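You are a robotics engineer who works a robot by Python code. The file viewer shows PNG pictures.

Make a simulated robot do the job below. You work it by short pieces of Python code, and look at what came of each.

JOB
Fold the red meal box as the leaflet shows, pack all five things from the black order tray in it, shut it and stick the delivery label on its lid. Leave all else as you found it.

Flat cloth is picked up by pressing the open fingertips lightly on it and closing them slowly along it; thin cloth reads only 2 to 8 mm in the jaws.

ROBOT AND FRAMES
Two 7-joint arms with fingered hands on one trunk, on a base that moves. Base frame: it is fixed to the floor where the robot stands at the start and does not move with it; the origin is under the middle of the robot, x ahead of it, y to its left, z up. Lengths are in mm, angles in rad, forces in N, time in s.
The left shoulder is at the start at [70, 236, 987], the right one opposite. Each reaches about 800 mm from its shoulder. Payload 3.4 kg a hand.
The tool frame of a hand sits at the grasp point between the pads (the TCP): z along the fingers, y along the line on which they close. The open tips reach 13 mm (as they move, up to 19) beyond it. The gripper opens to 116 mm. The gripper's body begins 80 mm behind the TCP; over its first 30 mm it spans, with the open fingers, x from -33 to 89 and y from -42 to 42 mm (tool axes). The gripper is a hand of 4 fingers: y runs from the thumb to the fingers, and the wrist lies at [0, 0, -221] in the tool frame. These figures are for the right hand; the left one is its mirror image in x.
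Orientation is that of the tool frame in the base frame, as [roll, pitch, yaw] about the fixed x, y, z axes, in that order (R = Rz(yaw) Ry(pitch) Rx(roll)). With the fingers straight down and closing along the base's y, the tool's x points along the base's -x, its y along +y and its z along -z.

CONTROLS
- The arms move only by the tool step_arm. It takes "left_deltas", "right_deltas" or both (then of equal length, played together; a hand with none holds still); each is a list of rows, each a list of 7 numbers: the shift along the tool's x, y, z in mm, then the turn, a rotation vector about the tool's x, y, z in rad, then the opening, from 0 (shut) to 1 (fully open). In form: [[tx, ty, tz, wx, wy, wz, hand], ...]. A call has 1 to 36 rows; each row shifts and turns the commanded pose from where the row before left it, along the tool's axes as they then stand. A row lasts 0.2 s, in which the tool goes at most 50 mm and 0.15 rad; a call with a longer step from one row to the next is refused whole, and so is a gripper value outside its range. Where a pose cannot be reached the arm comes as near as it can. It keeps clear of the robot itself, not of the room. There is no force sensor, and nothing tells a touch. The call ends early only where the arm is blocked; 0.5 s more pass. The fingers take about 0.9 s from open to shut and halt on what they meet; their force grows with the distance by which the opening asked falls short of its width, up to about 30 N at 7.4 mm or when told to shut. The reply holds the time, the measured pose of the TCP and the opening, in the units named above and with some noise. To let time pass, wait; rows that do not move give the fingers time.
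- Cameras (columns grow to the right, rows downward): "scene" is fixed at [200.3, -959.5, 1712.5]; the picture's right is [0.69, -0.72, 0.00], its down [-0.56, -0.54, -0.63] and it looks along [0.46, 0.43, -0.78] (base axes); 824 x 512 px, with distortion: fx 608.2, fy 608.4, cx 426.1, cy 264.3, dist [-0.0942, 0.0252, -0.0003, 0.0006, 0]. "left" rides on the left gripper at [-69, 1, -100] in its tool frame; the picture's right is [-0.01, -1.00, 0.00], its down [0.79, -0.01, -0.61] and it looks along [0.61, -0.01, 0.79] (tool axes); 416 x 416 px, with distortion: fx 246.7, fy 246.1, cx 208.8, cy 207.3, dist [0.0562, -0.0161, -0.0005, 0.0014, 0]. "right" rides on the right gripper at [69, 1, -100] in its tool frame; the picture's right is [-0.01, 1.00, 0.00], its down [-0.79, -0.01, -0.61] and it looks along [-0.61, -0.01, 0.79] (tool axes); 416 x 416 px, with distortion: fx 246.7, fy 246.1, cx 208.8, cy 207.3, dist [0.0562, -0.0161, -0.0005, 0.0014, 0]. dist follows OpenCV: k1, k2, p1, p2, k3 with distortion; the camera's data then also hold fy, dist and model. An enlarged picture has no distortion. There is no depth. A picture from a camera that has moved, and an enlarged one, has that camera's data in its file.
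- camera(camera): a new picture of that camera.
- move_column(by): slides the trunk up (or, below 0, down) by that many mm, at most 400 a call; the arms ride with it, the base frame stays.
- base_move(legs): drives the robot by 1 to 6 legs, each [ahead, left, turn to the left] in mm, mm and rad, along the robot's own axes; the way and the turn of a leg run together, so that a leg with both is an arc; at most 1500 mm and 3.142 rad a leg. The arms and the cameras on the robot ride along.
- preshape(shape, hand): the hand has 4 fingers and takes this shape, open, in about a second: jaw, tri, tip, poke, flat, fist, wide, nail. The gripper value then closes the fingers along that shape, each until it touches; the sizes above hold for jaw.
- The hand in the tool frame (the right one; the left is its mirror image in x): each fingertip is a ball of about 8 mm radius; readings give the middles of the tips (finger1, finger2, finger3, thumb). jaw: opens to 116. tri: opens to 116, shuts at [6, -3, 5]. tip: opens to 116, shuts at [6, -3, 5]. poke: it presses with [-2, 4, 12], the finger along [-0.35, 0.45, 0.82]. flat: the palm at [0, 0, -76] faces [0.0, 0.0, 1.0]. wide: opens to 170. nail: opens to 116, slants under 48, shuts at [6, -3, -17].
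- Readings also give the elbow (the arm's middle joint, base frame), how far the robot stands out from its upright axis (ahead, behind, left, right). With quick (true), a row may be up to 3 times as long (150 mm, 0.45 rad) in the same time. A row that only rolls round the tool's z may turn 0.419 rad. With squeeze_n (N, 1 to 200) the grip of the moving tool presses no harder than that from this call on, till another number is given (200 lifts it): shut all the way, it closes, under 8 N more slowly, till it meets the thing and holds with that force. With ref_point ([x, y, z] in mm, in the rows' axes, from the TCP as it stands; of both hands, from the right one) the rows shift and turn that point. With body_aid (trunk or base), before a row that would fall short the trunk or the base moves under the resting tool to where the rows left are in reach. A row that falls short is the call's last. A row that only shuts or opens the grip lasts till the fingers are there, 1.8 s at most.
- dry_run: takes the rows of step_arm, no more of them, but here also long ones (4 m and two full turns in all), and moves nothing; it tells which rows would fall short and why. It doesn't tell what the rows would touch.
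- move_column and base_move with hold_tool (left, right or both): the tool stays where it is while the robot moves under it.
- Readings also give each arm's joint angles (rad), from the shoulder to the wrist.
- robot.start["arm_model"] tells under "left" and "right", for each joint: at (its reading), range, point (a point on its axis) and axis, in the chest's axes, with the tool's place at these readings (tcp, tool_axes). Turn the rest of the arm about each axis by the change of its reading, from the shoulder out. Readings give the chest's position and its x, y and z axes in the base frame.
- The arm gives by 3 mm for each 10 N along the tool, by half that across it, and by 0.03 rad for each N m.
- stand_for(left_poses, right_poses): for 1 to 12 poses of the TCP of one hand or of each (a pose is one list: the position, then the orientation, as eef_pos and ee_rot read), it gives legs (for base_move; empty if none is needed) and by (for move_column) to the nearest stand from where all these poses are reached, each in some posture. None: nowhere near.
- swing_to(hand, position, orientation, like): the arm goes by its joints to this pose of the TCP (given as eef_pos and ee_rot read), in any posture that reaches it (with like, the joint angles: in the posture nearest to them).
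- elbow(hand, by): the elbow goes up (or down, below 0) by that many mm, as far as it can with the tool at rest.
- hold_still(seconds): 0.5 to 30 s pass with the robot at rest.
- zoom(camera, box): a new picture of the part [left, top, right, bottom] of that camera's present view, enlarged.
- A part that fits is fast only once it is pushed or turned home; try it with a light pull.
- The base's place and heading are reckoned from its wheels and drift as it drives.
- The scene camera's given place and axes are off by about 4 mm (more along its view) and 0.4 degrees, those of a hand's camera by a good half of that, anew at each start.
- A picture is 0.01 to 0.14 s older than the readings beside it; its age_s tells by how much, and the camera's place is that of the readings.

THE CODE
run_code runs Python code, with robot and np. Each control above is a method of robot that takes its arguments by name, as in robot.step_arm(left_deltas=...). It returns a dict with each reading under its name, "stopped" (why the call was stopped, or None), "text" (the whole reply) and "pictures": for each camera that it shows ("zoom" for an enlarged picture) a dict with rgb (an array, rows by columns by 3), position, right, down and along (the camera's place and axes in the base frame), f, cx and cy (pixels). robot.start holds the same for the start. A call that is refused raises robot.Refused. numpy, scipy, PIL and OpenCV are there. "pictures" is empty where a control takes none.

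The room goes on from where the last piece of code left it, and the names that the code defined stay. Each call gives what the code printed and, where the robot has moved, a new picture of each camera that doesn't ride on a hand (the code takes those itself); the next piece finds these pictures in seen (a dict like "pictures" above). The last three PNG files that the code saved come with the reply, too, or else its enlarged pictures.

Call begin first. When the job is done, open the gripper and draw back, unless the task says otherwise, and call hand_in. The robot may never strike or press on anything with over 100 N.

Request:
begin()

```text
The code runs in /workdir/runs/start0.
time_s: 0.0
left_eef_pos: [407.0, -59.1, 1110.3]
left_ee_rot: [3.141, 0.0, 3.141]
left_width: 116.2
left_shape: jaw
left_fingertips: [[-18.9, 65.9, 5.0], [19.1, 65.5, 5.3], [19.1, -66.5, 5.3], [-19.3, -65.6, 4.6]]
left_joint angles: [2.438, -0.195, -1.737, 0.675, -0.745, 2.009, -0.579]
left_elbow: [245.5, 155.9, 1182.9]
right_eef_pos: [302.7, -447.6, 1117.1]
right_ee_rot: [3.141, -0.002, 3.14]
right_width: 116.1
right_shape: jaw
right_fingertips: [[19.1, 66.0, 5.6], [-19.6, 66.6, 5.0], [-19.7, -66.0, 4.4], [19.2, -66.1, 5.7]]
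right_joint angles: [0.302, 2.416, 0.068, 1.445, -0.744, 2.011, 1.534]
right_elbow: [34.7, -415.1, 1193.9]
trunk travel left (down, up): [-494.0, 446.0]
robot x, y, heading: [3.3, -3.1, 0.001]
stands out: [503.0, 263.0, 296.0, 523.0]
chest position: [1.0, -1.6, 987.0]
chest axes: [[1.0, 0.0, -0.0017], [0.0, 1.0, 0.0018], [0.0017, -0.0018, 1.0]]
at 0 s; pictures: scene
```

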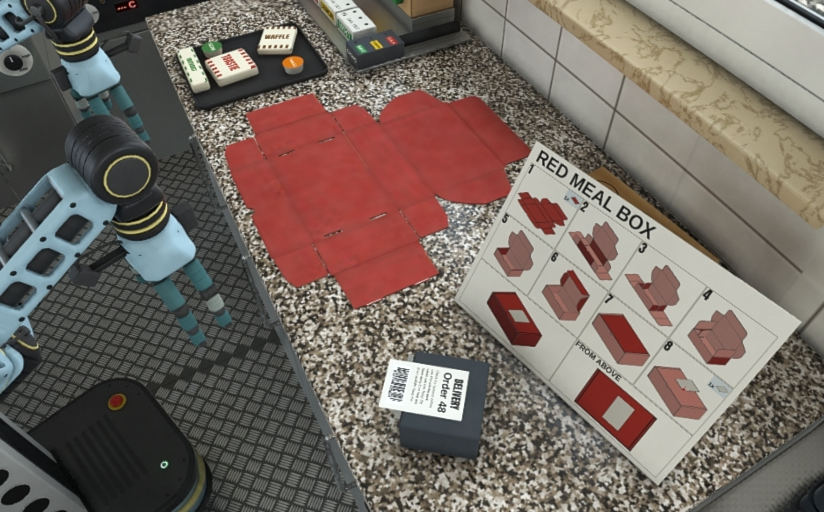

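```python
from PIL import Image
import json
def save(p,name):
    Image.fromarray(np.asarray(p['rgb']).astype(np.uint8)).save(name)
print({k:(v if k not in('pictures',) else None) for k,v in robot.start.items()})
z=robot.zoom(camera='scene',box=[450,130,810,490])
print(z['pictures'].keys(), {k:v for k,v in z['pictures']['zoom'].items() if k!='rgb'}, z['pictures']['zoom']['rgb'].shape)
save(z['pictures']['zoom'],'a.png')
z=robot.zoom(camera='scene',box=[210,70,550,320])
save(z['pictures']['zoom'],'b.png')
z=robot.zoom(camera='scene',box=[160,0,360,130])
save(z['pictures']['zoom'],'c.png')
```

```text
{'stopped': None, 'text': 'time_s: 0.0\nleft_eef_pos: [407.0, -59.1, 1110.3]\nleft_ee_rot: [3.141, 0.0, 3.141]\nleft_width: 116.2\nleft_shape: jaw\nleft_fingertips: [[-18.9, 65.9, 5.0], [19.1, 65.5, 5.3], [19.1, -66.5, 5.3], [-19.3, -65.6, 4.6]]\nleft_joint angles: [2.438, -0.195, -1.737, 0.675, -0.745, 2.009, -0.579]\nleft_elbow: [245.5, 155.9, 1182.9]\nright_eef_pos: [302.7, -447.6, 1117.1]\nright_ee_rot: [3.141, -0.002, 3.14]\nright_width: 116.1\nright_shape: jaw\nright_fingertips: [[19.1, 66.0, 5.6], [-19.6, 66.6, 5.0], [-19.7, -66.0, 4.4], [19.2, -66.1, 5.7]]\nright_joint angles: [0.302, 2.416, 0.068, 1.445, -0.744, 2.011, 1.534]\nright_elbow: [34.7, -415.1, 1193.9]\ntrunk travel left (down, up): [-494.0, 446.0]\nrobot x, y, heading: [3.3, -3.1, 0.001]\nstands out: [503.0, 263.0, 296.0, 523.0]\nchest position: [1.0, -1.6, 987.0]\nchest axes: [[1.0, 0.0, -0.0017], [0.0, 1.0, 0.0018], [0.0017, -0.0018, 1.0]]', 'time_s': 0.0, 'left_eef_pos': [407.0, -59.1, 1110.3], 'left_ee_rot': [3.141, 0.0, 3.141], 'left_width': 116.2, 'left_shape': 'jaw', 'left_fingertips': [[-18.9, 65.9, 5.0], [19.1, 65.5, 5.3], [19.1, -66.5, 5.3], [-19.3, -65.6, 4.6]], 'left_joint angles': [2.438, -0.195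, -1.737, 0.675, -0.745, 2.009, -0.579], 'left_elbow': [245.5, 155.9, 1182.9], 'right_eef_pos': [302.7, -447.6, 1117.1], 'right_ee_rot': [3.141, -0.002, 3.14], 'right_width': 116.1, 'right_shape': 'jaw', 'right_fingertips': [[19.1, 66.0, 5.6], [-19.6, 66.6, 5.0], [-19.7, -66.0, 4.4], [19.2, -66.1, 5.7]], 'right_joint angles': [0.302, 2.416, 0.068, 1.445, -0.744, 2.011, 1.534], 'right_elbow': [34.7, -415.1, 1193.9], 'trunk travel left (down, up)': [-494.0, 446.0], 'robot x, y, heading': [3.3, -3.1, 0.001], 'stands out': [503.0, 263.0, 296.0, 523.0], 'chest position': [1.0, -1.6, 987.0], 'chest axes': [[1.0, 0.0, -0.0017], [0.0, 1.0, 0.0018], [0.0017, -0.0018, 1.0]], 'pictures': None, 'arm_model': {'left': {'at': [2.43875, -0.19618, -1.73695, 0.67509, -0.74473, 2.00818, -0.57997], 'range': [[-1.15192, 2.96706], [-0.40143, 2.56563], [-2.56563, 2.56563], [0.03491, 2.51327], [-2.86234, 2.86234], [-2.00713, 2.00713], [-3.00197, 3.00197]], 'point': [[68.3, 170.9, -0.1], [68.3, 237.8, -0.2], [120.2, 221.9, 61.3], [241.4, 157.2, 197.6], [300.8, 101.9, 258.3], [403.1, -54.1, 346.6], [403.2, -54.3, 291.6]], 'axis': [[0.0, -1.0, 0.0018], [-0.7641, 0.0011, 0.6451], [-0.6327, 0.1935, -0.7498], [0.7744, 0.1612, -0.6119], [-0.4955, 0.7559, -0.4279], [0.8361, 0.5486, 0.0009], [-0.0034, 0.0035, 1.0]], 'slides': [False, False, False, False, False, False, False], 'tcp': [403.8, -54.8, 125.2], 'tool_axes': [[-1.0, -0.0006, -0.0034], [-0.0006, 1.0, -0.0035], [0.0034, -0.0035, -1.0]]}, 'right': {'at': [0.30281, 2.41519, 0.06772, 1.44583, -0.74386, 2.00992, 1.53484], 'range': [[-1.15192, 2.96706], [-0.40143, 2.56563], [-2.56563, 2.56563], [0.03491, 2.51327], [-2.86234, 2.86234], [-2.00713, 2.00713], [-3.00197, 3.00197]], 'point': [[68.3, -167.5, 0.5], [68.3, -234.4, 0.6], [49.9, -288.7, 59.2],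 [33.9, -414.2, 205.8], [111.8, -436.3, 266.5], [298.2, -442.9, 354.9], [298.4, -443.0, 299.9]], 'axis': [[0.0, -1.0, 0.0018], [-0.954, -0.0005, -0.2999], [-0.2242, -0.663, 0.7143], [-0.2633, 0.7469, 0.6106], [0.903, -0.0318, 0.4284], [0.036, 0.9994, -0.0017], [0.0034, -0.0018, -1.0]], 'slides': [False, False, False, False, False, False, False], 'tcp': [299.0, -443.3, 133.5], 'tool_axes': [[-1.0, 0.0, -0.0034], [0.0, 1.0, -0.0018], [0.0034, -0.0018, -1.0]]}}}
dict_keys(['zoom']) {'position': array([ 200.3, -959.5, 1712.5]), 'right': array([ 0.6894, -0.7244,  0.    ]), 'down': array([-0.5624, -0.5352, -0.6303]), 'along': array([ 0.4566,  0.4346, -0.7763]), 'f': 826.1, 'cx': 204.8, 'cy': 189.5, 'age_s': 0.046} (511, 824, 3)
at 0 s; pictures: a.png, b.png, c.png
```

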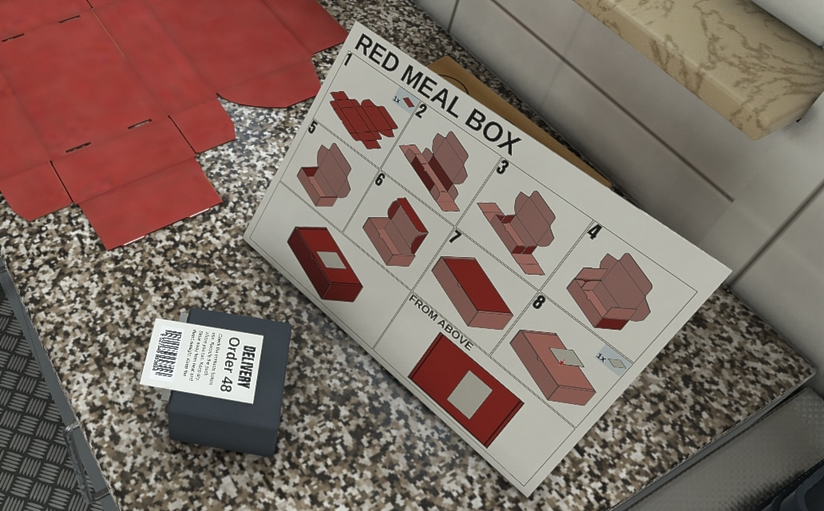

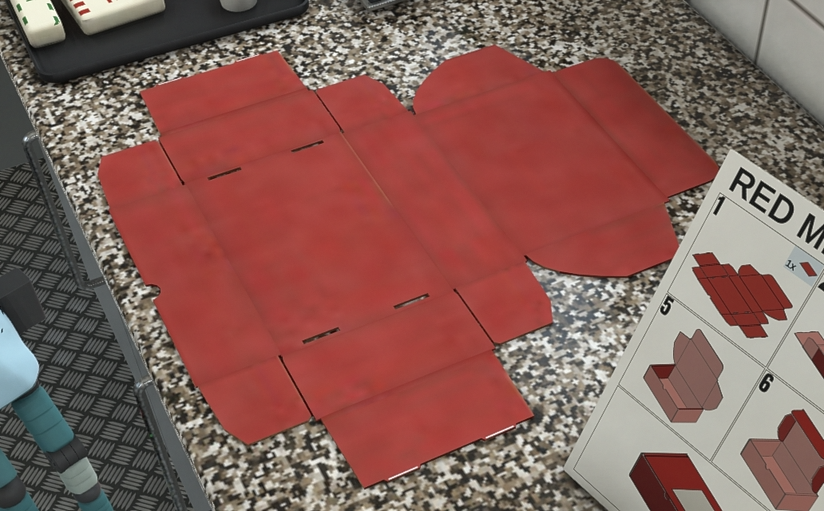

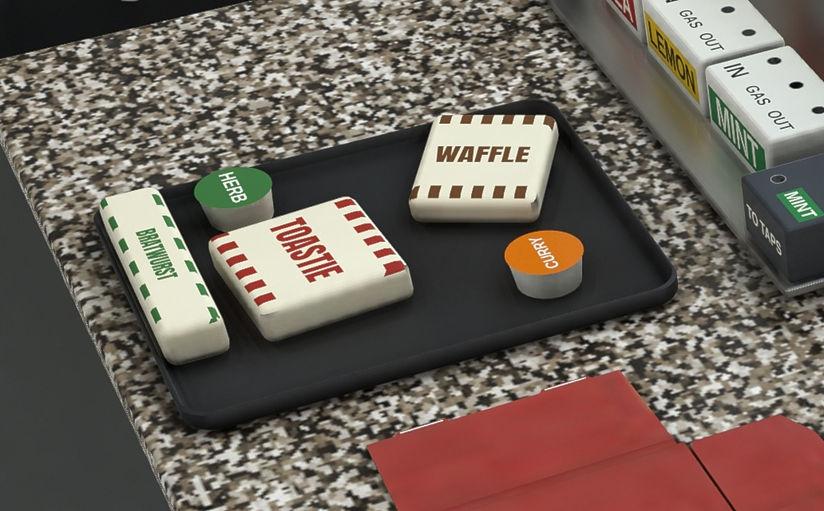

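```python
for i,b in enumerate([[505,165,645,285],[605,235,765,385],[470,215,620,355]]):
    z=robot.zoom(camera='scene',box=b)
    save(z['pictures']['zoom'],'abc'[i]+'.png')
```

```text
at 0 s; pictures: a.png, b.png, c.png
```

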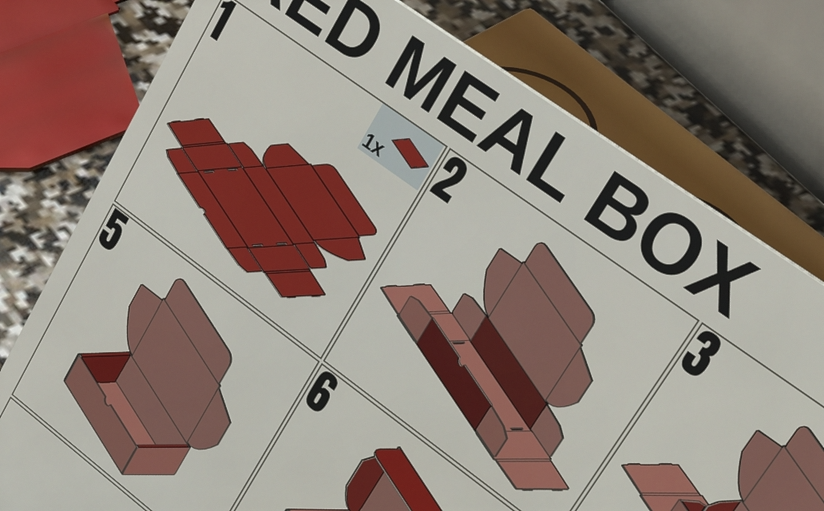

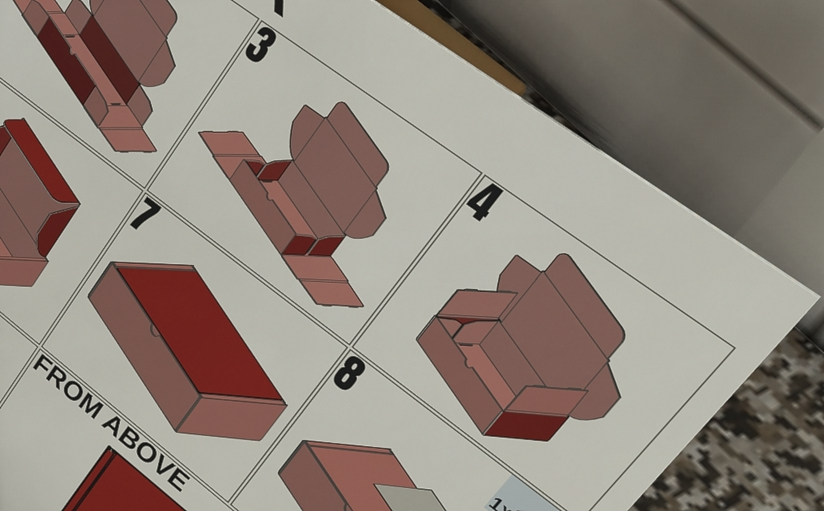

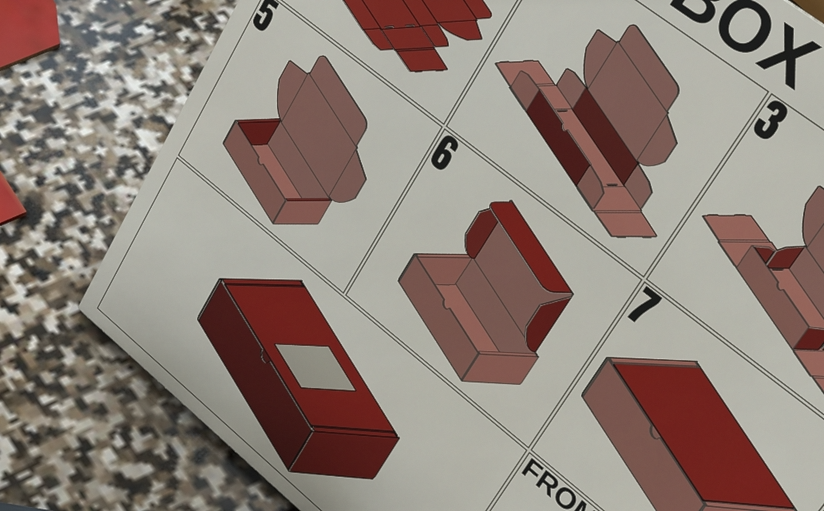

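```python
z=robot.zoom(camera='scene',box=[560,320,760,470])
save(z['pictures']['zoom'],'a.png')
l=robot.camera(camera='left'); r=robot.camera(camera='right')
save(l['pictures']['left'],'b.png'); save(r['pictures']['right'],'c.png')
print({k:v for k,v in l['pictures']['left'].items() if k!='rgb'})
print(robot.start['pictures'].keys(), {k:v for k,v in robot.start['pictures']['scene'].items() if k!='rgb'})
```

```text
{'position': array([ 477.8,  -59.1, 1211. ]), 'right': array([ 1.e-02, -1.e+00, -2.e-04]), 'down': array([-0.7944, -0.008 ,  0.6074]), 'along': array([-0.6073, -0.0058, -0.7944]), 'f': 246.7, 'cx': 208.8, 'cy': 207.3, 'fy': 246.1, 'dist': array([ 0.0562, -0.0161, -0.0005,  0.0014,  0.    ]), 'model': 'radial', 'age_s': 0.026}
dict_keys(['scene', 'right', 'left']) {'position': array([ 200.3, -959.5, 1712.5]), 'right': array([ 0.6894, -0.7244,  0.    ]), 'down': array([-0.5624, -0.5352, -0.6303]), 'along': array([ 0.4566,  0.4346, -0.7763]), 'f': 608.2, 'cx': 426.1, 'cy': 264.3, 'fy': 608.4, 'dist': array([-0.0942,  0.0252, -0.0003,  0.0006,  0.    ]), 'model': 'radial', 'age_s': 0.046}
at 0 s; pictures: a.png, b.png, c.png
```

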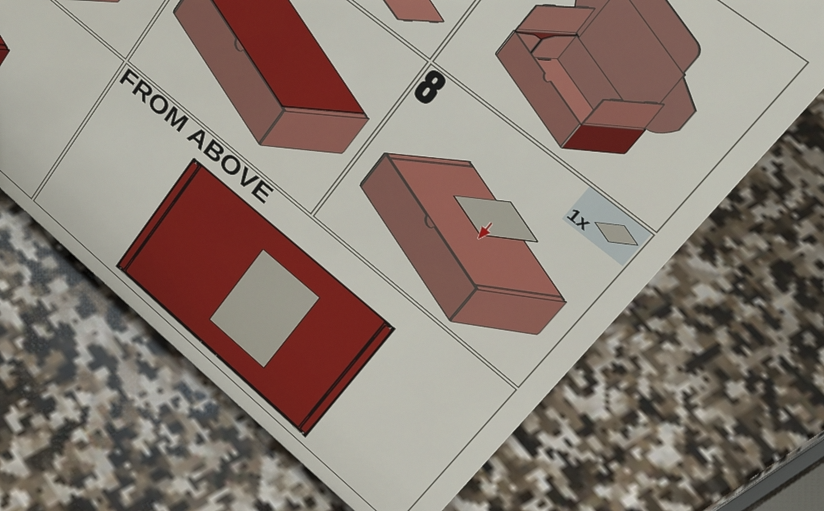

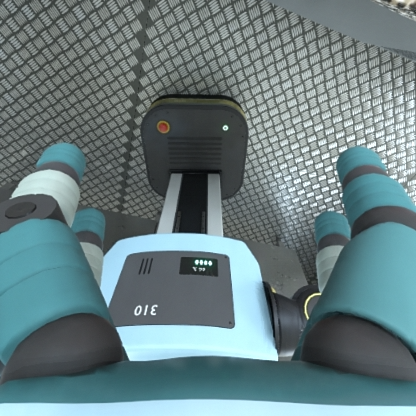

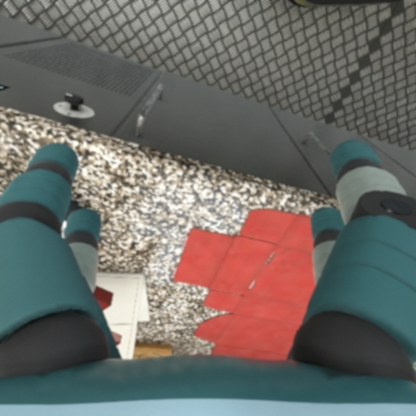

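```python
import cv2
from scipy.spatial.transform import Rotation as Rot
np.set_printoptions(precision=1,suppress=True,linewidth=160)
def ray(p,u,v):
    f=p['f']; fy=p.get('fy',f)
    if 'dist' in p and p['dist'] is not None:
        K=np.array([[f,0,p['cx']],[0,fy,p['cy']],[0,0,1.]])
        x,y=cv2.undistortPoints(np.array([[[u,v]]],float),K,np.array(p['dist'],float))[0,0]
    else:
        x,y=(u-p['cx'])/f,(v-p['cy'])/fy
    d=x*np.array(p['right'])+y*np.array(p['down'])+np.array(p['along'])
    return np.array(p['position'],float),d/np.linalg.norm(d)
def onz(p,u,v,z):
    o,d=ray(p,u,v); return o+d*(z-o[2])/d[2]
def proj(p,P):
    P=np.atleast_2d(np.array(P,float))-np.array(p['position'])
    c=np.stack([P@p['right'],P@p['down'],P@p['along']],1)
    f=p['f']; fy=p.get('fy',f)
    K=np.array([[f,0,p['cx']],[0,fy,p['cy']],[0,0,1.]])
    D=np.array(p['dist'],float) if p.get('dist') is not None else np.zeros(5)
    return cv2.projectPoints(c,np.zeros(3),np.zeros(3),K,D)[0][:,0]
def tri(*obs):
    A=np.zeros((3,3));b=np.zeros(3);R=[]
    for p,u,v in obs:
        o,d=ray(p,u,v);M=np.eye(3)-np.outer(d,d);A+=M;b+=M@o;R.append((o,M))
    X=np.linalg.solve(A,b)
    return X,[round(float(np.linalg.norm(M@(X-o))),1) for o,M in R]
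S0=robot.zoom(camera='scene',box=[210,70,550,320])['pictures']['zoom']
R0=robot.zoom(camera='right',box=[160,190,330,360])['pictures']['zoom']
print(R0['rgb'].shape)
save(R0,'a.png')
```

```text
(416, 416, 3)
at 0 s; pictures: a.png
```

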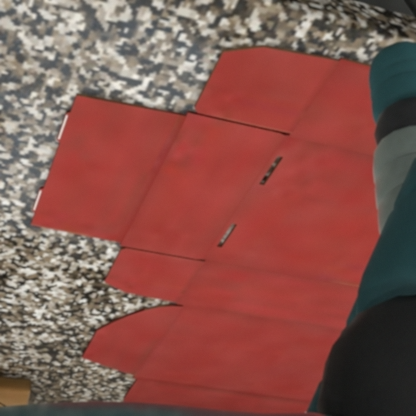

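```python
for a,b in [((363,486),(77,96)),((534,418),(32,224)),((321,335),(271,171)),((411,301),(227,235)),((281,356),(289,134)),((455,289),(205,260))]:
    print(tri((S0,*a),(R0,*b)))
```

```text
(array([ 532.1, -480.5,  893.4]), [1.3, 1.3])
(array([ 685. , -529.4,  888.8]), [0.9, 0.9])
(array([ 619.7, -327.2,  889.2]), [1.6, 1.6])
(array([ 705.9, -354.7,  888.7]), [1.2, 1.2])
(array([ 579.7, -318.4,  886.7]), [1.5, 1.5])
(array([ 746.5, -371.6,  887. ]), [0.7, 0.7])
at 0 s; pictures: none, as the robot has not moved
```

```python
from PIL import ImageDraw
def rect(p,z,c,ang,half=(400,300),s=1.2,grid=50,name=None):
    # u axis = direction ang (image up), v axis = left
    U=np.array([np.cos(ang),np.sin(ang),0]);V=np.array([-np.sin(ang),np.cos(ang),0])
    W=int(2*half[0]*s);H=int(2*half[1]*s)
    jj,ii=np.meshgrid(np.arange(W),np.arange(H))
    uu=half[1]-ii/s; vv=half[0]-jj/s
    P=np.array([c[0],c[1],z])+uu[...,None]*U+vv[...,None]*V
    Q=P.reshape(-1,3)-np.array(p['position'])
    x=Q@p['right']/(Q@p['along']);y=Q@p['down']/(Q@p['along'])
    bad=(Q@p['along']<=0)|(x*x+y*y>2.5)
    if p.get('dist') is not None:
        k1,k2,p1,p2,k3=p['dist'];r2=x*x+y*y;k=1+k1*r2+k2*r2*r2
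        x,y=x*k+2*p1*x*y+p2*(r2+2*x*x),y*k+p1*(r2+2*y*y)+2*p2*x*y
    mx=(x*p['f']+p['cx']);my=(y*p.get('fy',p['f'])+p['cy']);mx[bad]=-10
    im=cv2.remap(np.asarray(p['rgb']).astype(np.uint8),mx.reshape(H,W).astype(np.float32),my.reshape(H,W).astype(np.float32),cv2.INTER_CUBIC)
    im=Image.fromarray(im)
    if grid:
        d=ImageDraw.Draw(im)
        for v in range(-int(half[0]//grid)*grid,int(half[0])+1,grid):
            j=(half[0]-v)*s; d.text((j+2,0),str(v),fill=(255,255,0)); d.line([(j,0),(j,10)],fill=(255,255,0))
            for u in range(-int(half[1]//grid)*grid,int(half[1])+1,grid):
                i=(half[1]-u)*s; d.line([(j-3,i),(j+3,i)],fill=(0,255,255)); d.line([(j,i-3),(j,i+3)],fill=(0,255,255))
        for u in range(-int(half[1]//grid)*grid,int(half[1])+1,grid):
            i=(half[1]-u)*s; d.text((0,i),str(u),fill=(255,255,0))
    if name: im.save(name)
    return im
SC=robot.start['pictures']['scene']
rect(SC,888,(800,-200),0,half=(750,480),s=0.8,grid=100,name='a.png')
pts={'A':(281,356),'B':(455,289),'C':(344,132),'D':(183,184)}
for k,v in pts.items(): print(k,onz(S0,*v,888))
```

```text
A [ 580.2 -317.7  888. ]
B [ 746.4 -371.5  888. ]
C [ 828.2 -122.9  888. ]
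D [660.5 -66.5 888. ]
at 0 s; pictures: a.png
```

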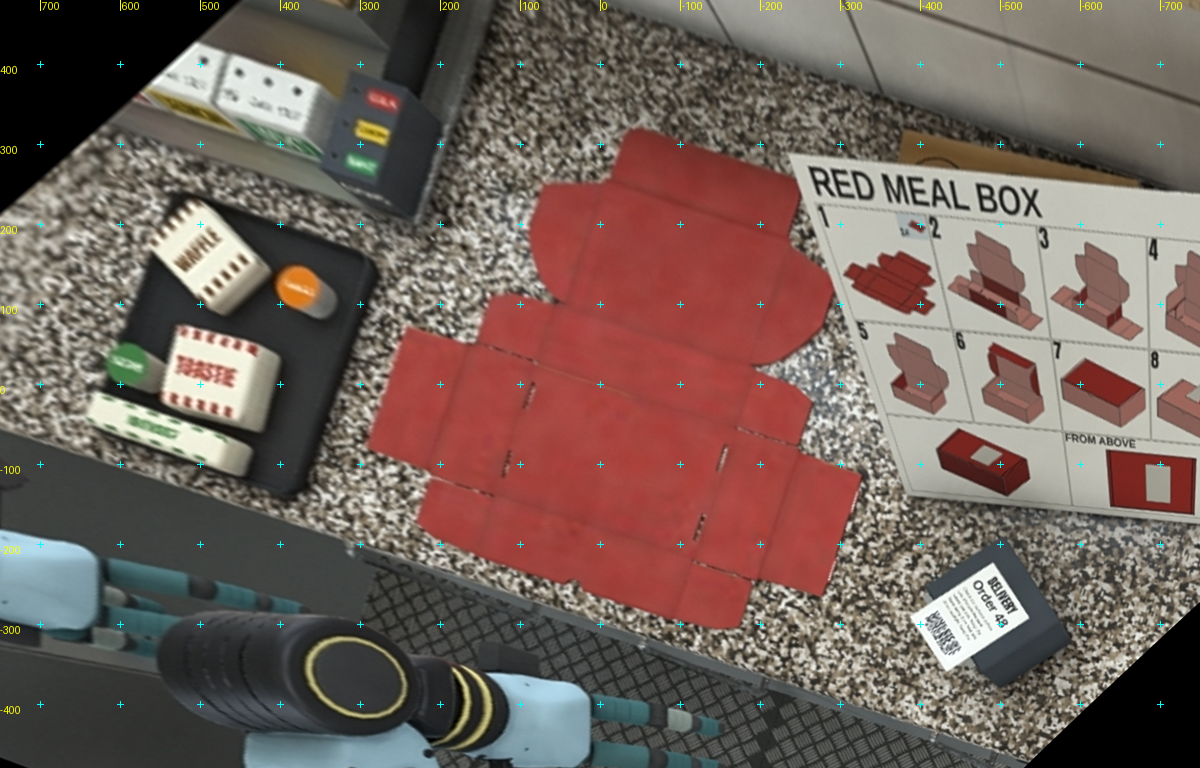

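```python
P={k:onz(S0,*v,888) for k,v in pts.items()}
C0=sum(P.values())/4
d=(P['B']-P['A'])+(P['C']-P['D']); a1=np.arctan2(d[1],d[0])
d=(P['D']-P['A'])+(P['C']-P['B']); a2=np.arctan2(d[1],d[0])-np.pi/2
print(C0,np.degrees([a1,a2]))
ANG=(a1+a2)/2
im=rect(S0,888,C0[:2]+130*np.array([np.cos(ANG),np.sin(ANG)]),ANG,half=(350,350),s=1.6,grid=50,name='a.png')
```

```text
[ 703.8 -219.6  888. ] [-18.3 -18. ]
at 0 s; pictures: a.png
```

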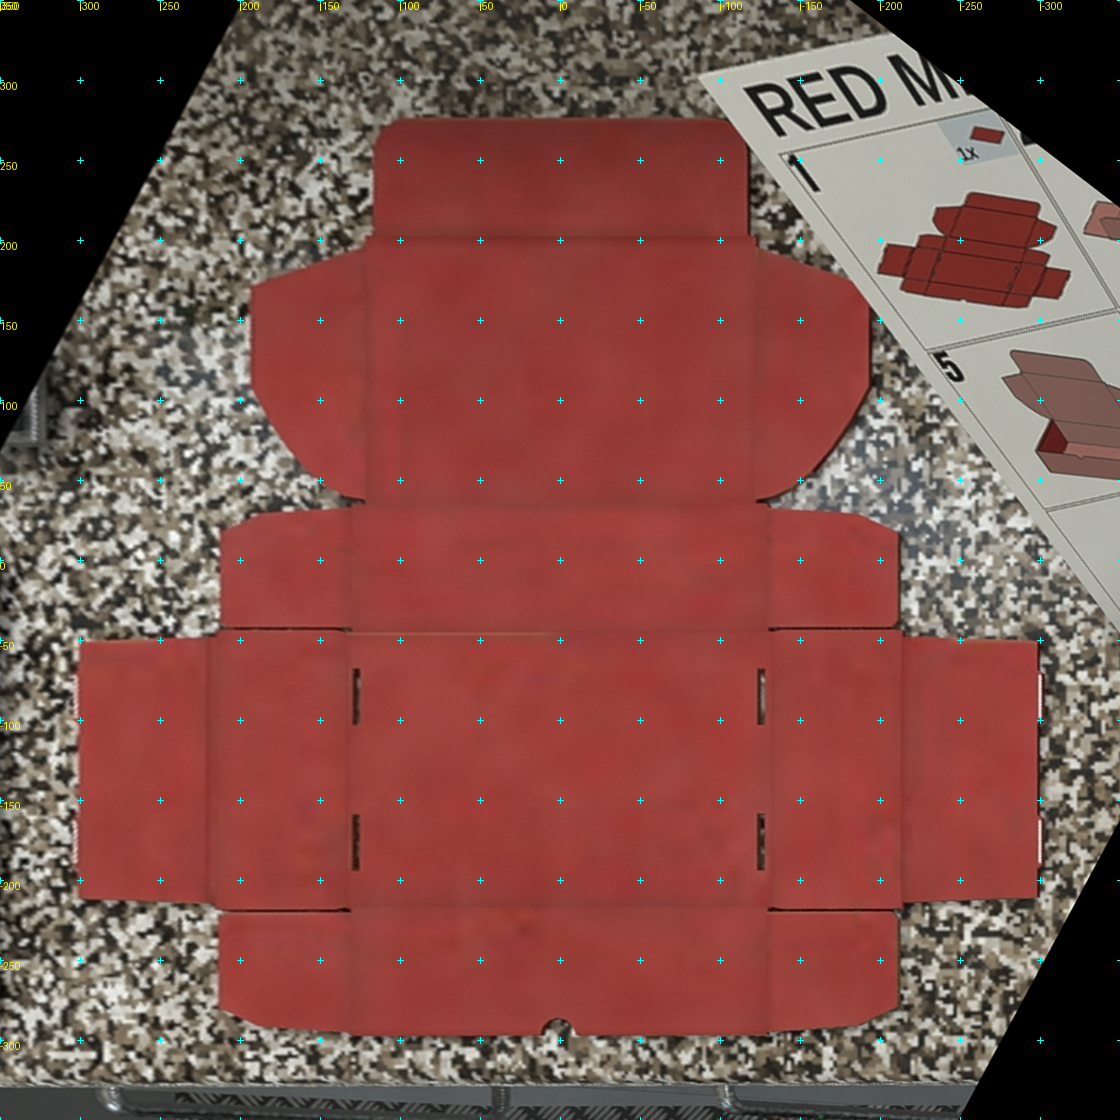

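```python
ST=dict(robot.start)
def upd(r):
    for k,v in r.items():
        if k not in('pictures','text'): ST[k]=v
    if r.get('stopped'): print('STOPPED:',r['stopped'])
    return r
r=upd(robot.move_column(by=280)); print(r['text'])
r=upd(robot.base_move(legs=[[0,0,ANG]])); print(r['text'])
```

```text
time_s: 3.9
left_eef_pos: [408.1, -58.5, 1389.7]
left_ee_rot: [3.139, 0.0, 3.141]
left_width: 116.2
left_shape: jaw
left_fingertips: [[-18.9, 65.9, 5.0], [19.1, 65.5, 5.3], [19.1, -66.5, 5.3], [-19.3, -65.6, 4.6]]
left_joint angles: [2.436, -0.195, -1.733, 0.677, -0.747, 2.009, -0.578]
left_elbow: [244.0, 156.6, 1463.7]
right_eef_pos: [303.8, -448.1, 1397.6]
right_ee_rot: [3.139, -0.003, 3.14]
right_width: 116.1
right_shape: jaw
right_fingertips: [[19.1, 66.0, 5.6], [-19.6, 66.6, 5.0], [-19.7, -66.0, 4.4], [19.2, -66.1, 5.7]]
right_joint angles: [0.302, 2.412, 0.07, 1.447, -0.744, 2.011, 1.539]
right_elbow: [37.5, -420.3, 1468.6]
trunk travel left (down, up): [-774.0, 166.0]
robot x, y, heading: [3.3, -3.1, 0.001]
stands out: [503.0, 263.0, 296.0, 523.0]
chest position: [2.7, -2.4, 1266.5]
chest axes: [[1.0, 0.0, -0.0017], [0.0, 1.0, 0.0018], [0.0017, -0.0018, 1.0]]
time_s: 5.4
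left_eef_pos: [370.4, -181.9, 1389.7]
left_ee_rot: [-3.141, -0.002, 2.827]
left_width: 116.2
left_shape: jaw
left_fingertips: [[-18.9, 65.9, 5.0], [19.1, 65.5, 5.3], [19.1, -66.5, 5.3], [-19.3, -65.6, 4.6]]
left_joint angles: [2.438, -0.195, -1.733, 0.674, -0.747, 2.011, -0.579]
left_elbow: [279.4, 71.6, 1462.5]
right_eef_pos: [151.8, -518.6, 1397.1]
right_ee_rot: [3.139, -0.002, 2.828]
right_width: 116.1
right_shape: jaw
right_fingertips: [[19.1, 66.0, 5.6], [-19.6, 66.6, 5.0], [-19.7, -66.0, 4.4], [19.2, -66.1, 5.7]]
right_joint angles: [0.302, 2.414, 0.072, 1.445, -0.744, 2.012, 1.536]
right_elbow: [-93.8, -410.8, 1470.2]
trunk travel left (down, up): [-773.0, 167.0]
robot x, y, heading: [3.6, -0.9, -0.311]
stands out: [504.0, 263.0, 296.0, 522.0]
chest position: [2.7, -2.5, 1266.5]
chest axes: [[0.9509, -0.3095, -0.0023], [0.3095, 0.9509, 0.0013], [0.0018, -0.0019, 1.0]]
at 5 s; pictures: scene
```

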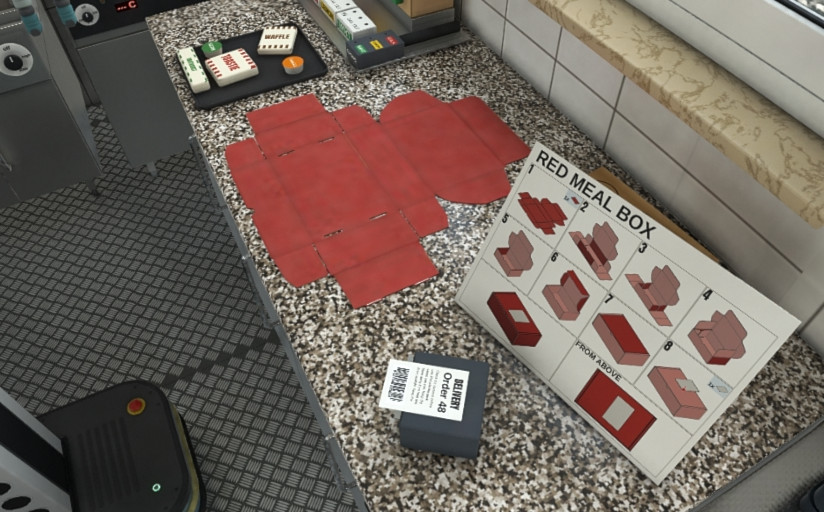

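```python
TZ=888.0
WR=Rot.from_euler('z',ANG).as_matrix(); WO=np.array([C0[0],C0[1],TZ])
def toW(p): return (np.array(p,float)-WO)@WR
def toB(p): return np.array(p,float)@WR.T+WO
def Rof(e): return Rot.from_euler('xyz',e).as_matrix()
def pose(h): return toW(ST[h+'_eef_pos']), WR.T@Rof(ST[h+'_ee_rot'])
AM=robot.start['arm_model']
def fk(h,q,pts=False):
    m=AM[h]; R=np.eye(3); t=np.zeros(3); ax=[];pp=[]
    for i in range(7):
        a=np.array(m['axis'][i]);a=a/np.linalg.norm(a);p=np.array(m['point'][i])
        ax.append(R@a);pp.append(R@p+t)
        Ri=Rot.from_rotvec(a*(q[i]-m['at'][i])).as_matrix()
        t=R@(p-Ri@p)+t; R=R@Ri
    T=np.array(m['tool_axes']).T; u,_,vt=np.linalg.svd(T);T=u@vt
    if pts: return R@np.array(m['tcp'])+t,R@T,np.array(ax),np.array(pp)
    return R@np.array(m['tcp'])+t,R@T
def chest():
    return toW(ST['chest position']), WR.T@np.array(ST['chest axes']).T
for h in ('left','right'):
    p,R=fk(h,ST[h+'_joint angles']); c,CR=chest()
    print(h,c+CR@p,pose(h)[0]); 
print(chest())
s=seen['scene']
for z in (200,250,300): print(z,toW(onz(s,200,480,z)),toW(onz(s,160,410,z)))
print(toW(onz(s,262,300,TZ)),toW(onz(s,262,300,TZ-60)))
z=robot.zoom(camera='scene',box=[100,200,420,511]); save(z['pictures']['zoom'],'a.png')
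```

```text
left [-330.   -65.5  503.4] [-328.6  -67.8  501.7]
right [-433.9 -454.   511.3] [-431.7 -455.8  509.1]
(array([-733.9,  -11.6,  378.5]), array([[ 1., -0.,  0.],
       [ 0.,  1., -0.],
       [-0.,  0.,  1.]]))
200 [-505.5 -126.8 -688. ] [-550.9  114.8 -688. ]
250 [-497. -151. -638.] [-540.9   82.6 -638. ]
300 [-488.5 -175.3 -588. ] [-531.    50.4 -588. ]
[-210.4 -207.6    0. ] [-207.6 -160.1  -60. ]
at 5 s; pictures: a.png
```

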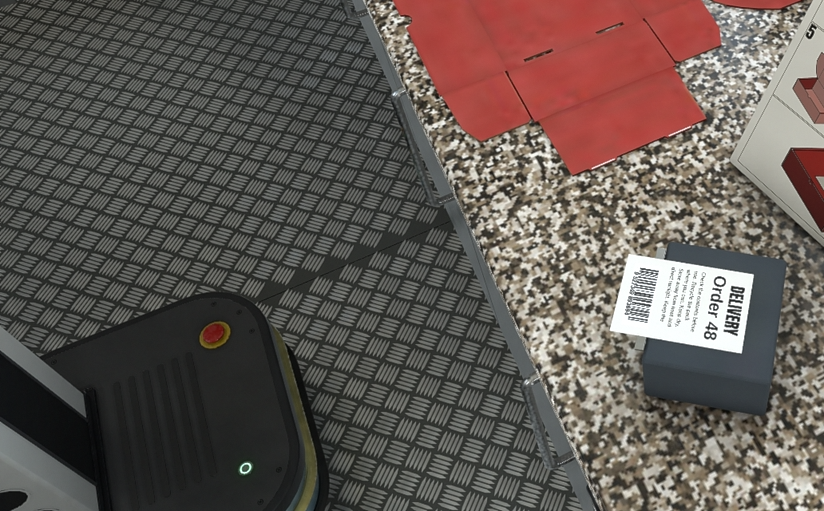

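```python
from scipy.optimize import least_squares
def unit(v): v=np.array(v,float); return v/np.linalg.norm(v)
def Rzy(z,y):
    z=unit(z); y=np.array(y,float); y=unit(y-z*(y@z)); return np.stack([np.cross(y,z),y,z],1)
def Rzc(h,z,cam):
    # fingers along z, camera side toward cam
    z=unit(z); c=np.array(cam,float); c=unit(c-z*(c@z)); x=c if h=='right' else -c
    return np.stack([x,np.cross(z,x),z],1)
def ik(h,p,R,q0=None,ch=None,w=0.02):
    c,CR=ch if ch is not None else chest()
    pt=CR.T@(np.array(p,float)-c); Rt=CR.T@R
    rg=np.array(AM[h]['range']); mid=rg.mean(1); hw=(rg[:,1]-rg[:,0])/2
    if q0 is None: q0=ST[h+'_joint angles']
    q0=np.clip(q0,rg[:,0]+1e-3,rg[:,1]-1e-3)
    def f(q):
        pp,RR=fk(h,q)
        return np.r_[(pp-pt)/100,Rot.from_matrix(RR@Rt.T).as_rotvec()*2,w*((q-mid)/hw)**3]
    s=least_squares(f,q0,bounds=(rg[:,0],rg[:,1]),max_nfev=80)
    e=f(s.x); _,_,_,pp=fk(h,s.x,True)
    return s.x,np.linalg.norm(e[:3])*100,np.linalg.norm(e[3:6])/2,np.min(np.minimum(s.x-rg[:,0],rg[:,1]-s.x)),c+CR@pp[3]
def ikall(h,p,R,n=12,ch=None,show=True):
    rg=np.array(AM[h]['range']); out=[]; rs=np.random.RandomState(0)
    for i in range(n):
        q,ep,er,m,el=ik(h,p,R,rs.uniform(rg[:,0],rg[:,1]) if i else None,ch)
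        if ep<2 and er<0.02 and not any(np.abs(q-o[0]).max()<0.3 for o in out): out.append((q,m,el))
    out.sort(key=lambda o:-o[1])
    if show:
        for q,m,el in out: print(h,np.round(q,2).tolist(),'margin',round(m,2),'elbow',el)
    return out
CMD={}; GR={'left':1.0,'right':1.0}
def sync(h=None):
    for k in ([h] if h else ['left','right']): CMD[k]=pose(k)
sync()
def swing(h,p,R,like=None):
    kw=dict(hand=h,position=toB(p).tolist(),orientation=Rot.from_matrix(WR@R).as_euler('xyz').tolist())
    if like is not None: kw['like']=[float(x) for x in like]
    r=upd(robot.swing_to(**kw)); CMD[h]=(np.array(p,float),R); rep(h); return r
def rep(h):
    p,R=pose(h); e=Rot.from_matrix(R@CMD[h][1].T).as_rotvec()
    print(h,'p',p,'err',p-CMD[h][0],'rot',np.round(np.degrees(e),1),'w',ST[h+'_width'],'q',np.round(ST[h+'_joint angles'],2).tolist())
D=[0,0,-1]
for h,sg in(('left',1),('right',-1)):
    ikall(h,[-250,sg*220,330],Rzc(h,D,[-1,0,0]))
    print()
    ikall(h,[-250,sg*220,330],Rzc(h,D,[1,0,0]))
    print()
```

```text
left [2.2, 0.79, -1.9, 1.56, -1.14, 1.71, 2.3] margin 0.29 elbow [-489.3  400.8  496.3]
left [-0.75, 2.42, 0.98, 1.56, 2.15, -1.59, -0.9] margin 0.14 elbow [-503.   388.9  528.6]
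left [-0.7, 2.45, 0.89, 1.56, -0.94, 1.55, 2.21] margin 0.11 elbow [-507.6  382.8  539.6]

left [2.17, 0.79, -1.85, 1.56, -1.16, 1.73, -0.83] margin 0.27 elbow [-487.1  402.   491.2]
left [2.15, 0.8, -1.82, 1.56, 1.97, -1.74, 2.32] margin 0.26 elbow [-485.8  402.7  488. ]
left [-0.71, 2.44, 0.92, 1.56, -0.95, 1.57, -0.92] margin 0.12 elbow [-506.1  384.8  536.1]

right [2.21, 0.74, -1.9, 1.56, -1.12, 1.69, 2.34] margin 0.31 elbow [-482.5 -410.8  501.4]
right [-0.78, 2.45, 1.02, 1.56, 2.15, -1.59, -0.86] margin 0.11 elbow [-494.8 -400.4  529.4]
right [-0.72, 2.48, 0.93, 1.56, -0.93, 1.55, 2.26] margin 0.08 elbow [-499.8 -394.5  540.4]

right [2.17, 0.75, -1.85, 1.56, -1.14, 1.72, -0.79] margin 0.29 elbow [-479.8 -412.2  495.2]
right [2.15, 0.76, -1.82, 1.56, 1.98, -1.73, 2.36] margin 0.28 elbow [-478.4 -412.9  492.1]
right [-0.74, 2.47, 0.96, 1.56, -0.95, 1.56, -0.88] margin 0.09 elbow [-498.1 -396.6  536.7]
at 5 s; pictures: none, as the robot has not moved
```

```python
swing('left',[-300,220,300],Rzc('left',D,[-1,0,0]),like=[2.2,0.79,-1.9,1.56,-1.14,1.71,2.3])
swing('right',[-300,-220,300],Rzc('right',D,[-1,0,0]),like=[2.2,0.79,-1.9,1.56,-1.14,1.71,2.3])
r=upd(robot.base_move(legs=[[150,10,0]])); sync(); print(r['text']); print(chest())
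def cam(c,name=None,box=None):
    r=upd(robot.zoom(camera=c,box=box) if box is not None else robot.camera(camera=c))
    p=r['pictures']['zoom' if box is not None else c]
    if name: save(p,name)
    return p
def pair(a,b,name,s=1.5):
    im=np.hstack([a['rgb'],b['rgb']]).astype(np.uint8)
    Image.fromarray(cv2.resize(im,None,fx=s,fy=s,interpolation=cv2.INTER_CUBIC)).save(name)
L1=cam('left');R1=cam('right');pair(L1,R1,'a.png')
```

```text
left p [-299.5  219.6  299.5] err [ 0.5 -0.4 -0.5] rot [ 0.   0.1 -0. ] w 116.2 q [2.2, 0.95, -1.88, 1.85, -1.17, 1.68, 2.44]
right p [-299.  -220.4  300.6] err [ 1.  -0.4  0.6] rot [-0.   0.2 -0.1] w 116.1 q [2.17, 0.91, -1.83, 1.86, -1.17, 1.68, 2.5]
time_s: 15.1
left_eef_pos: [633.0, 47.0, 1188.0]
left_ee_rot: [-3.141, -0.001, -0.317]
left_width: 116.2
left_shape: jaw
left_fingertips: [[-18.9, 65.9, 5.0], [19.1, 65.5, 5.3], [19.1, -66.5, 5.3], [-19.3, -65.6, 4.6]]
left_joint angles: [2.197, 0.955, -1.873, 1.862, -1.173, 1.677, 2.443]
left_elbow: [495.1, 316.8, 1365.5]
right_eef_pos: [495.3, -372.6, 1190.1]
right_ee_rot: [-3.141, -0.001, 2.823]
right_width: 116.1
right_shape: jaw
right_fingertips: [[19.1, 66.0, 5.6], [-19.6, 66.6, 5.0], [-19.7, -66.0, 4.4], [19.2, -66.1, 5.7]]
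right_joint angles: [2.166, 0.908, -1.833, 1.861, -1.169, 1.677, 2.499]
right_elbow: [229.2, -522.1, 1367.4]
trunk travel left (down, up): [-774.0, 166.0]
robot x, y, heading: [148.9, -37.0, -0.319]
stands out: [486.0, 263.0, 514.0, 505.0]
chest position: [149.8, -37.7, 1265.8]
chest axes: [[0.9509, -0.3095, -0.0016], [0.3095, 0.9509, 0.0], [0.0015, -0.0005, 1.0]]
(array([-583.1,    0.6,  377.8]), array([[ 1., -0.,  0.],
       [ 0.,  1., -0.],
       [-0.,  0.,  1.]]))
at 15 s; pictures: scene, a.png
```

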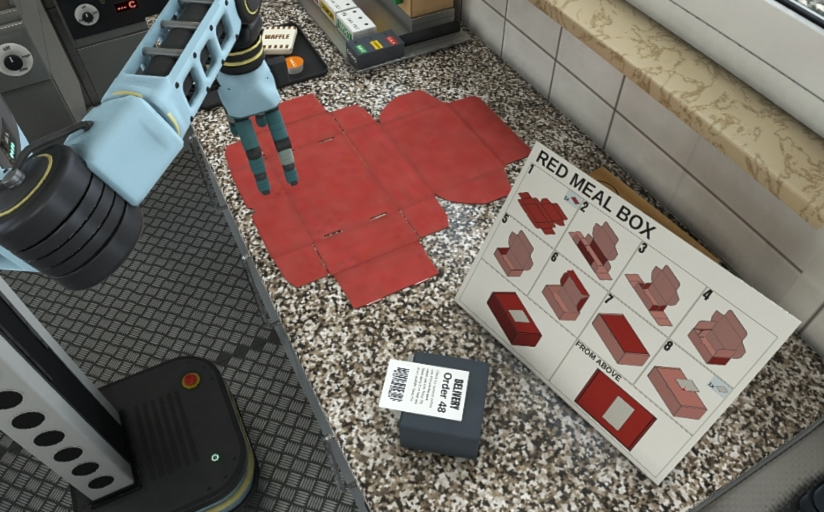

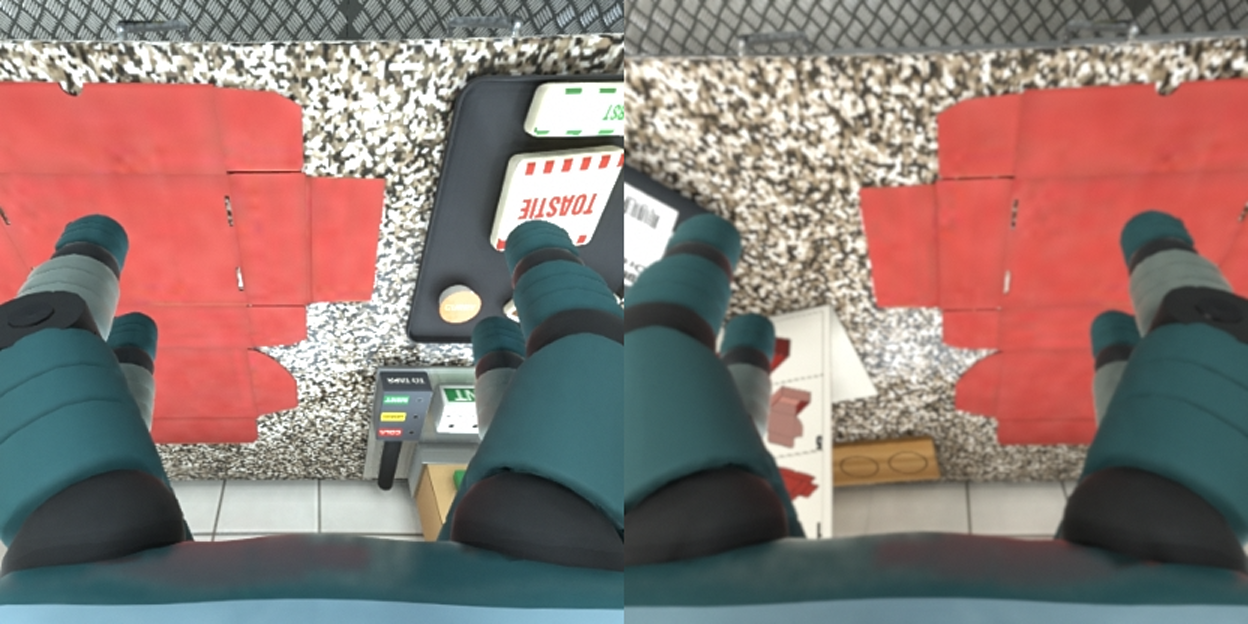

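```python
def rectW(p,z=0,c=(0,0),half=(350,250),s=1.5,grid=50,name=None):
    b=toB([c[0],c[1],z]); return rect(p,b[2],b[:2],ANG,half,s,grid,name)
a=rectW(L1,0,half=(350,220));b=rectW(R1,0,half=(350,220))
Image.fromarray(np.vstack([np.array(a),np.array(b)])).save('a.png')
r=upd(robot.preshape(shape='nail',hand='right')); print(r['text'])
cam('scene','b.png',[170,30,370,220])
```

```text
time_s: 16.0
left_eef_pos: [633.6, 45.7, 1188.2]
left_ee_rot: [-3.141, 0.001, -0.317]
left_width: 116.2
left_shape: jaw
left_fingertips: [[-18.9, 65.9, 5.0], [19.1, 65.5, 5.3], [19.1, -66.5, 5.3], [-19.3, -65.6, 4.6]]
left_joint angles: [2.197, 0.953, -1.873, 1.861, -1.173, 1.677, 2.443]
left_elbow: [495.0, 315.1, 1364.5]
right_eef_pos: [497.1, -372.9, 1188.6]
right_ee_rot: [-3.141, -0.003, 2.823]
right_width: 116.1
right_shape: nail
right_fingertips: [[19.1, 66.0, 5.6], [-19.6, 66.6, 5.0], [-19.7, -66.0, 4.4], [19.2, -66.1, 5.7]]
right_joint angles: [2.166, 0.908, -1.833, 1.859, -1.169, 1.677, 2.499]
right_elbow: [229.2, -522.1, 1367.4]
trunk travel left (down, up): [-774.0, 166.0]
robot x, y, heading: [148.9, -37.0, -0.319]
stands out: [488.0, 263.0, 514.0, 505.0]
chest position: [149.7, -38.8, 1266.2]
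chest axes: [[0.9509, -0.3095, -0.0027], [0.3095, 0.9509, -0.0001], [0.0026, -0.0008, 1.0]]
at 16 s; pictures: scene, a.png, b.png
```

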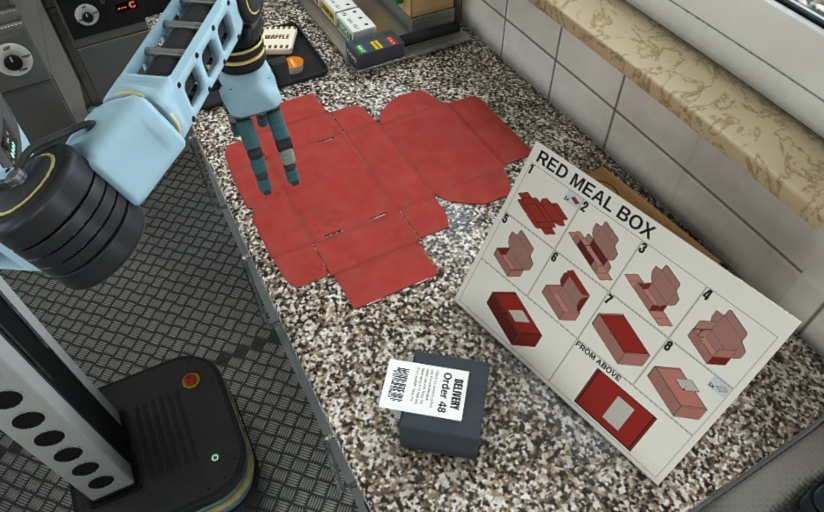

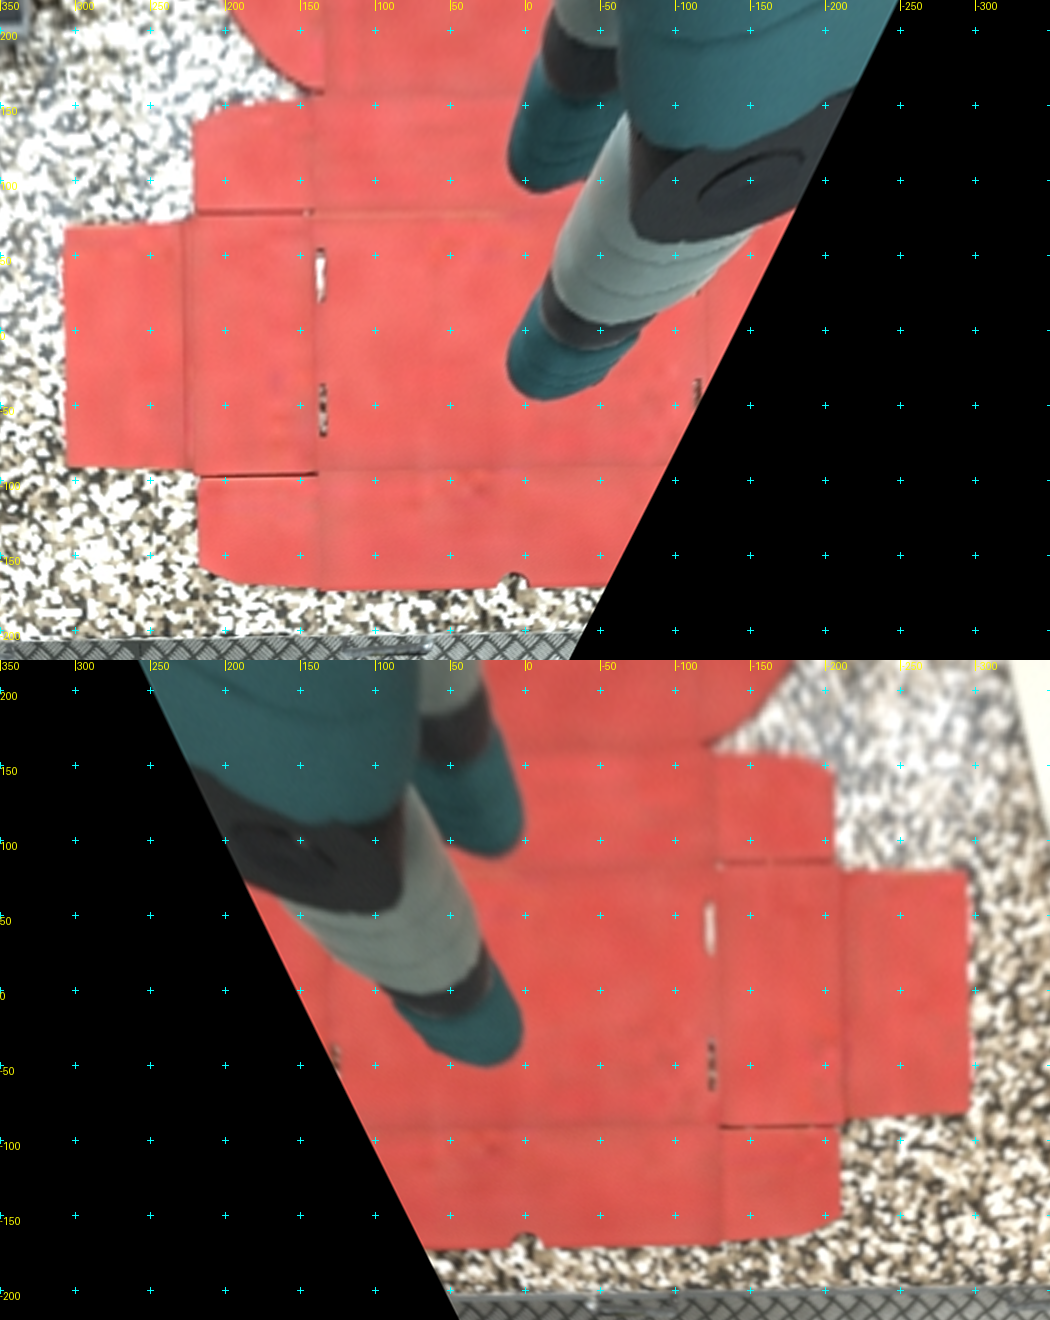

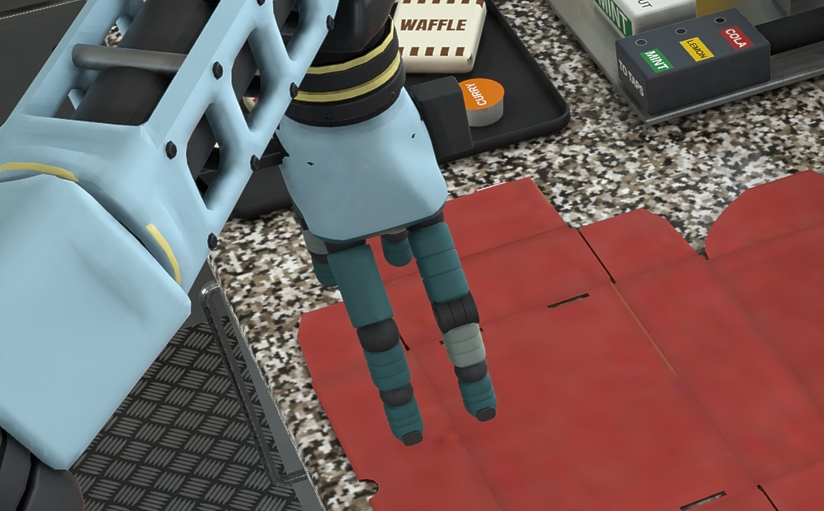

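```python
def rows_for(h,wps,vmax=30,wmax=0.12):
    p,R=CMD[h]; g=GR[h]; rows=[]
    for wp in wps:
        p1=np.array(wp[0],float) if wp[0] is not None else p
        R1=wp[1] if len(wp)>1 and wp[1] is not None else R
        g1=wp[2] if len(wp)>2 and wp[2] is not None else g
        rv=Rot.from_matrix(R.T@R1).as_rotvec()
        n=wp[3] if len(wp)>3 else max(1,int(np.ceil(max(np.linalg.norm(p1-p)/vmax,np.linalg.norm(rv)/wmax)-1e-9)))
        p0,R0_,g0=p,R,g
        for i in range(1,n+1):
            pn=p0+(p1-p0)*i/n; Rn=R0_@Rot.from_rotvec(rv*i/n).as_matrix(); gn=g0+(g1-g0)*i/n
            rows.append((list(R.T@(pn-p))+list(Rot.from_matrix(R.T@Rn).as_rotvec())+[float(np.clip(gn,0,1))],pn,Rn,gn))
            p,R,g=pn,Rn,gn
    return rows
class Halt(Exception): pass
def play(left=None,right=None,vmax=30,wmax=0.12,quiet=False,**kw):
    rs={}
    if left is not None: rs['left']=rows_for('left',left,vmax,wmax)
    if right is not None: rs['right']=rows_for('right',right,vmax,wmax)
    n=max(len(v) for v in rs.values())
    for h,v in rs.items():
        while len(v)<n: v.append(([0]*6+[v[-1][0][6]],)+v[-1][1:])
    for i in range(0,n,36):
        a={h+'_deltas':[[float(x) for x in r[0]] for r in v[i:i+36]] for h,v in rs.items()}
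        r=upd(robot.step_arm(**a,**kw))
        for h,v in rs.items():
            e=v[min(i+35,n-1)]; CMD[h]=(e[1],e[2]); GR[h]=float(np.clip(e[3],0,1))
        first=r['text'].split('time_s')[0].strip()
        if first: print('MSG:',first)
        if r.get('stopped'):
            for h in rs: rep(h); sync(h)
            raise Halt(r['stopped'])
    if not quiet:
        for h in rs: rep(h)
    return r
def go(h,p=None,R=None,g=None,**kw): return play(**{h:[(p,R,g)]},**kw)
def tilt(axis,deg): return Rot.from_rotvec(unit(axis)*np.radians(deg)).as_matrix()
X,Y,Z=np.eye(3)
RD={h:Rzc(h,D,[-1,0,0]) for h in ('left','right')}
upd(robot.preshape(shape='jaw',hand='right'))
CAL=[]
def snap(h):
    p=cam(h); p['tool']=(np.array(ST[h+'_eef_pos']),Rof(ST[h+'_ee_rot'])); p['h']=h; return p
sync()
CAL+= [snap('left'),snap('right')]
r=play(left=[([-100,200,160],RD['left'])],right=[([-100,-200,160],RD['right'])]); print(r['text'][:300])
upd(robot.hold_still(seconds=0.5))
CAL+= [snap('left'),snap('right')]
pair(CAL[-2],CAL[-1],'a.png')
```

```text
left p [-98.6 199.1 159.5] err [ 1.4 -0.9 -0.5] rot [ 0.   0.1 -0. ] w 116.2 q [1.92, 0.79, -1.99, 1.74, -1.36, 1.36, 2.46]
right p [-101.  -197.9  161.1] err [-1.   2.1  1.1] rot [-0.   0.2 -0.1] w 116.1 q [1.9, 0.8, -1.98, 1.75, -1.37, 1.38, 2.46]
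time_s: 18.9
left_eef_pos: [672.0, 0.3, 1047.5]
left_ee_rot: [-3.141, 0.001, -0.317]
left_width: 116.2
left_shape: jaw
left_fingertips: [[-18.9, 65.9, 5.0], [19.1, 65.5, 5.3], [19.1, -66.5, 5.3], [-19.3, -65.6, 4.6]]
left_joint angles: [1.915, 0.787, -1.993, 1.745, -1.361, 1.36, 2.456]
left_elbow: [
at 19 s; pictures: scene, a.png
```

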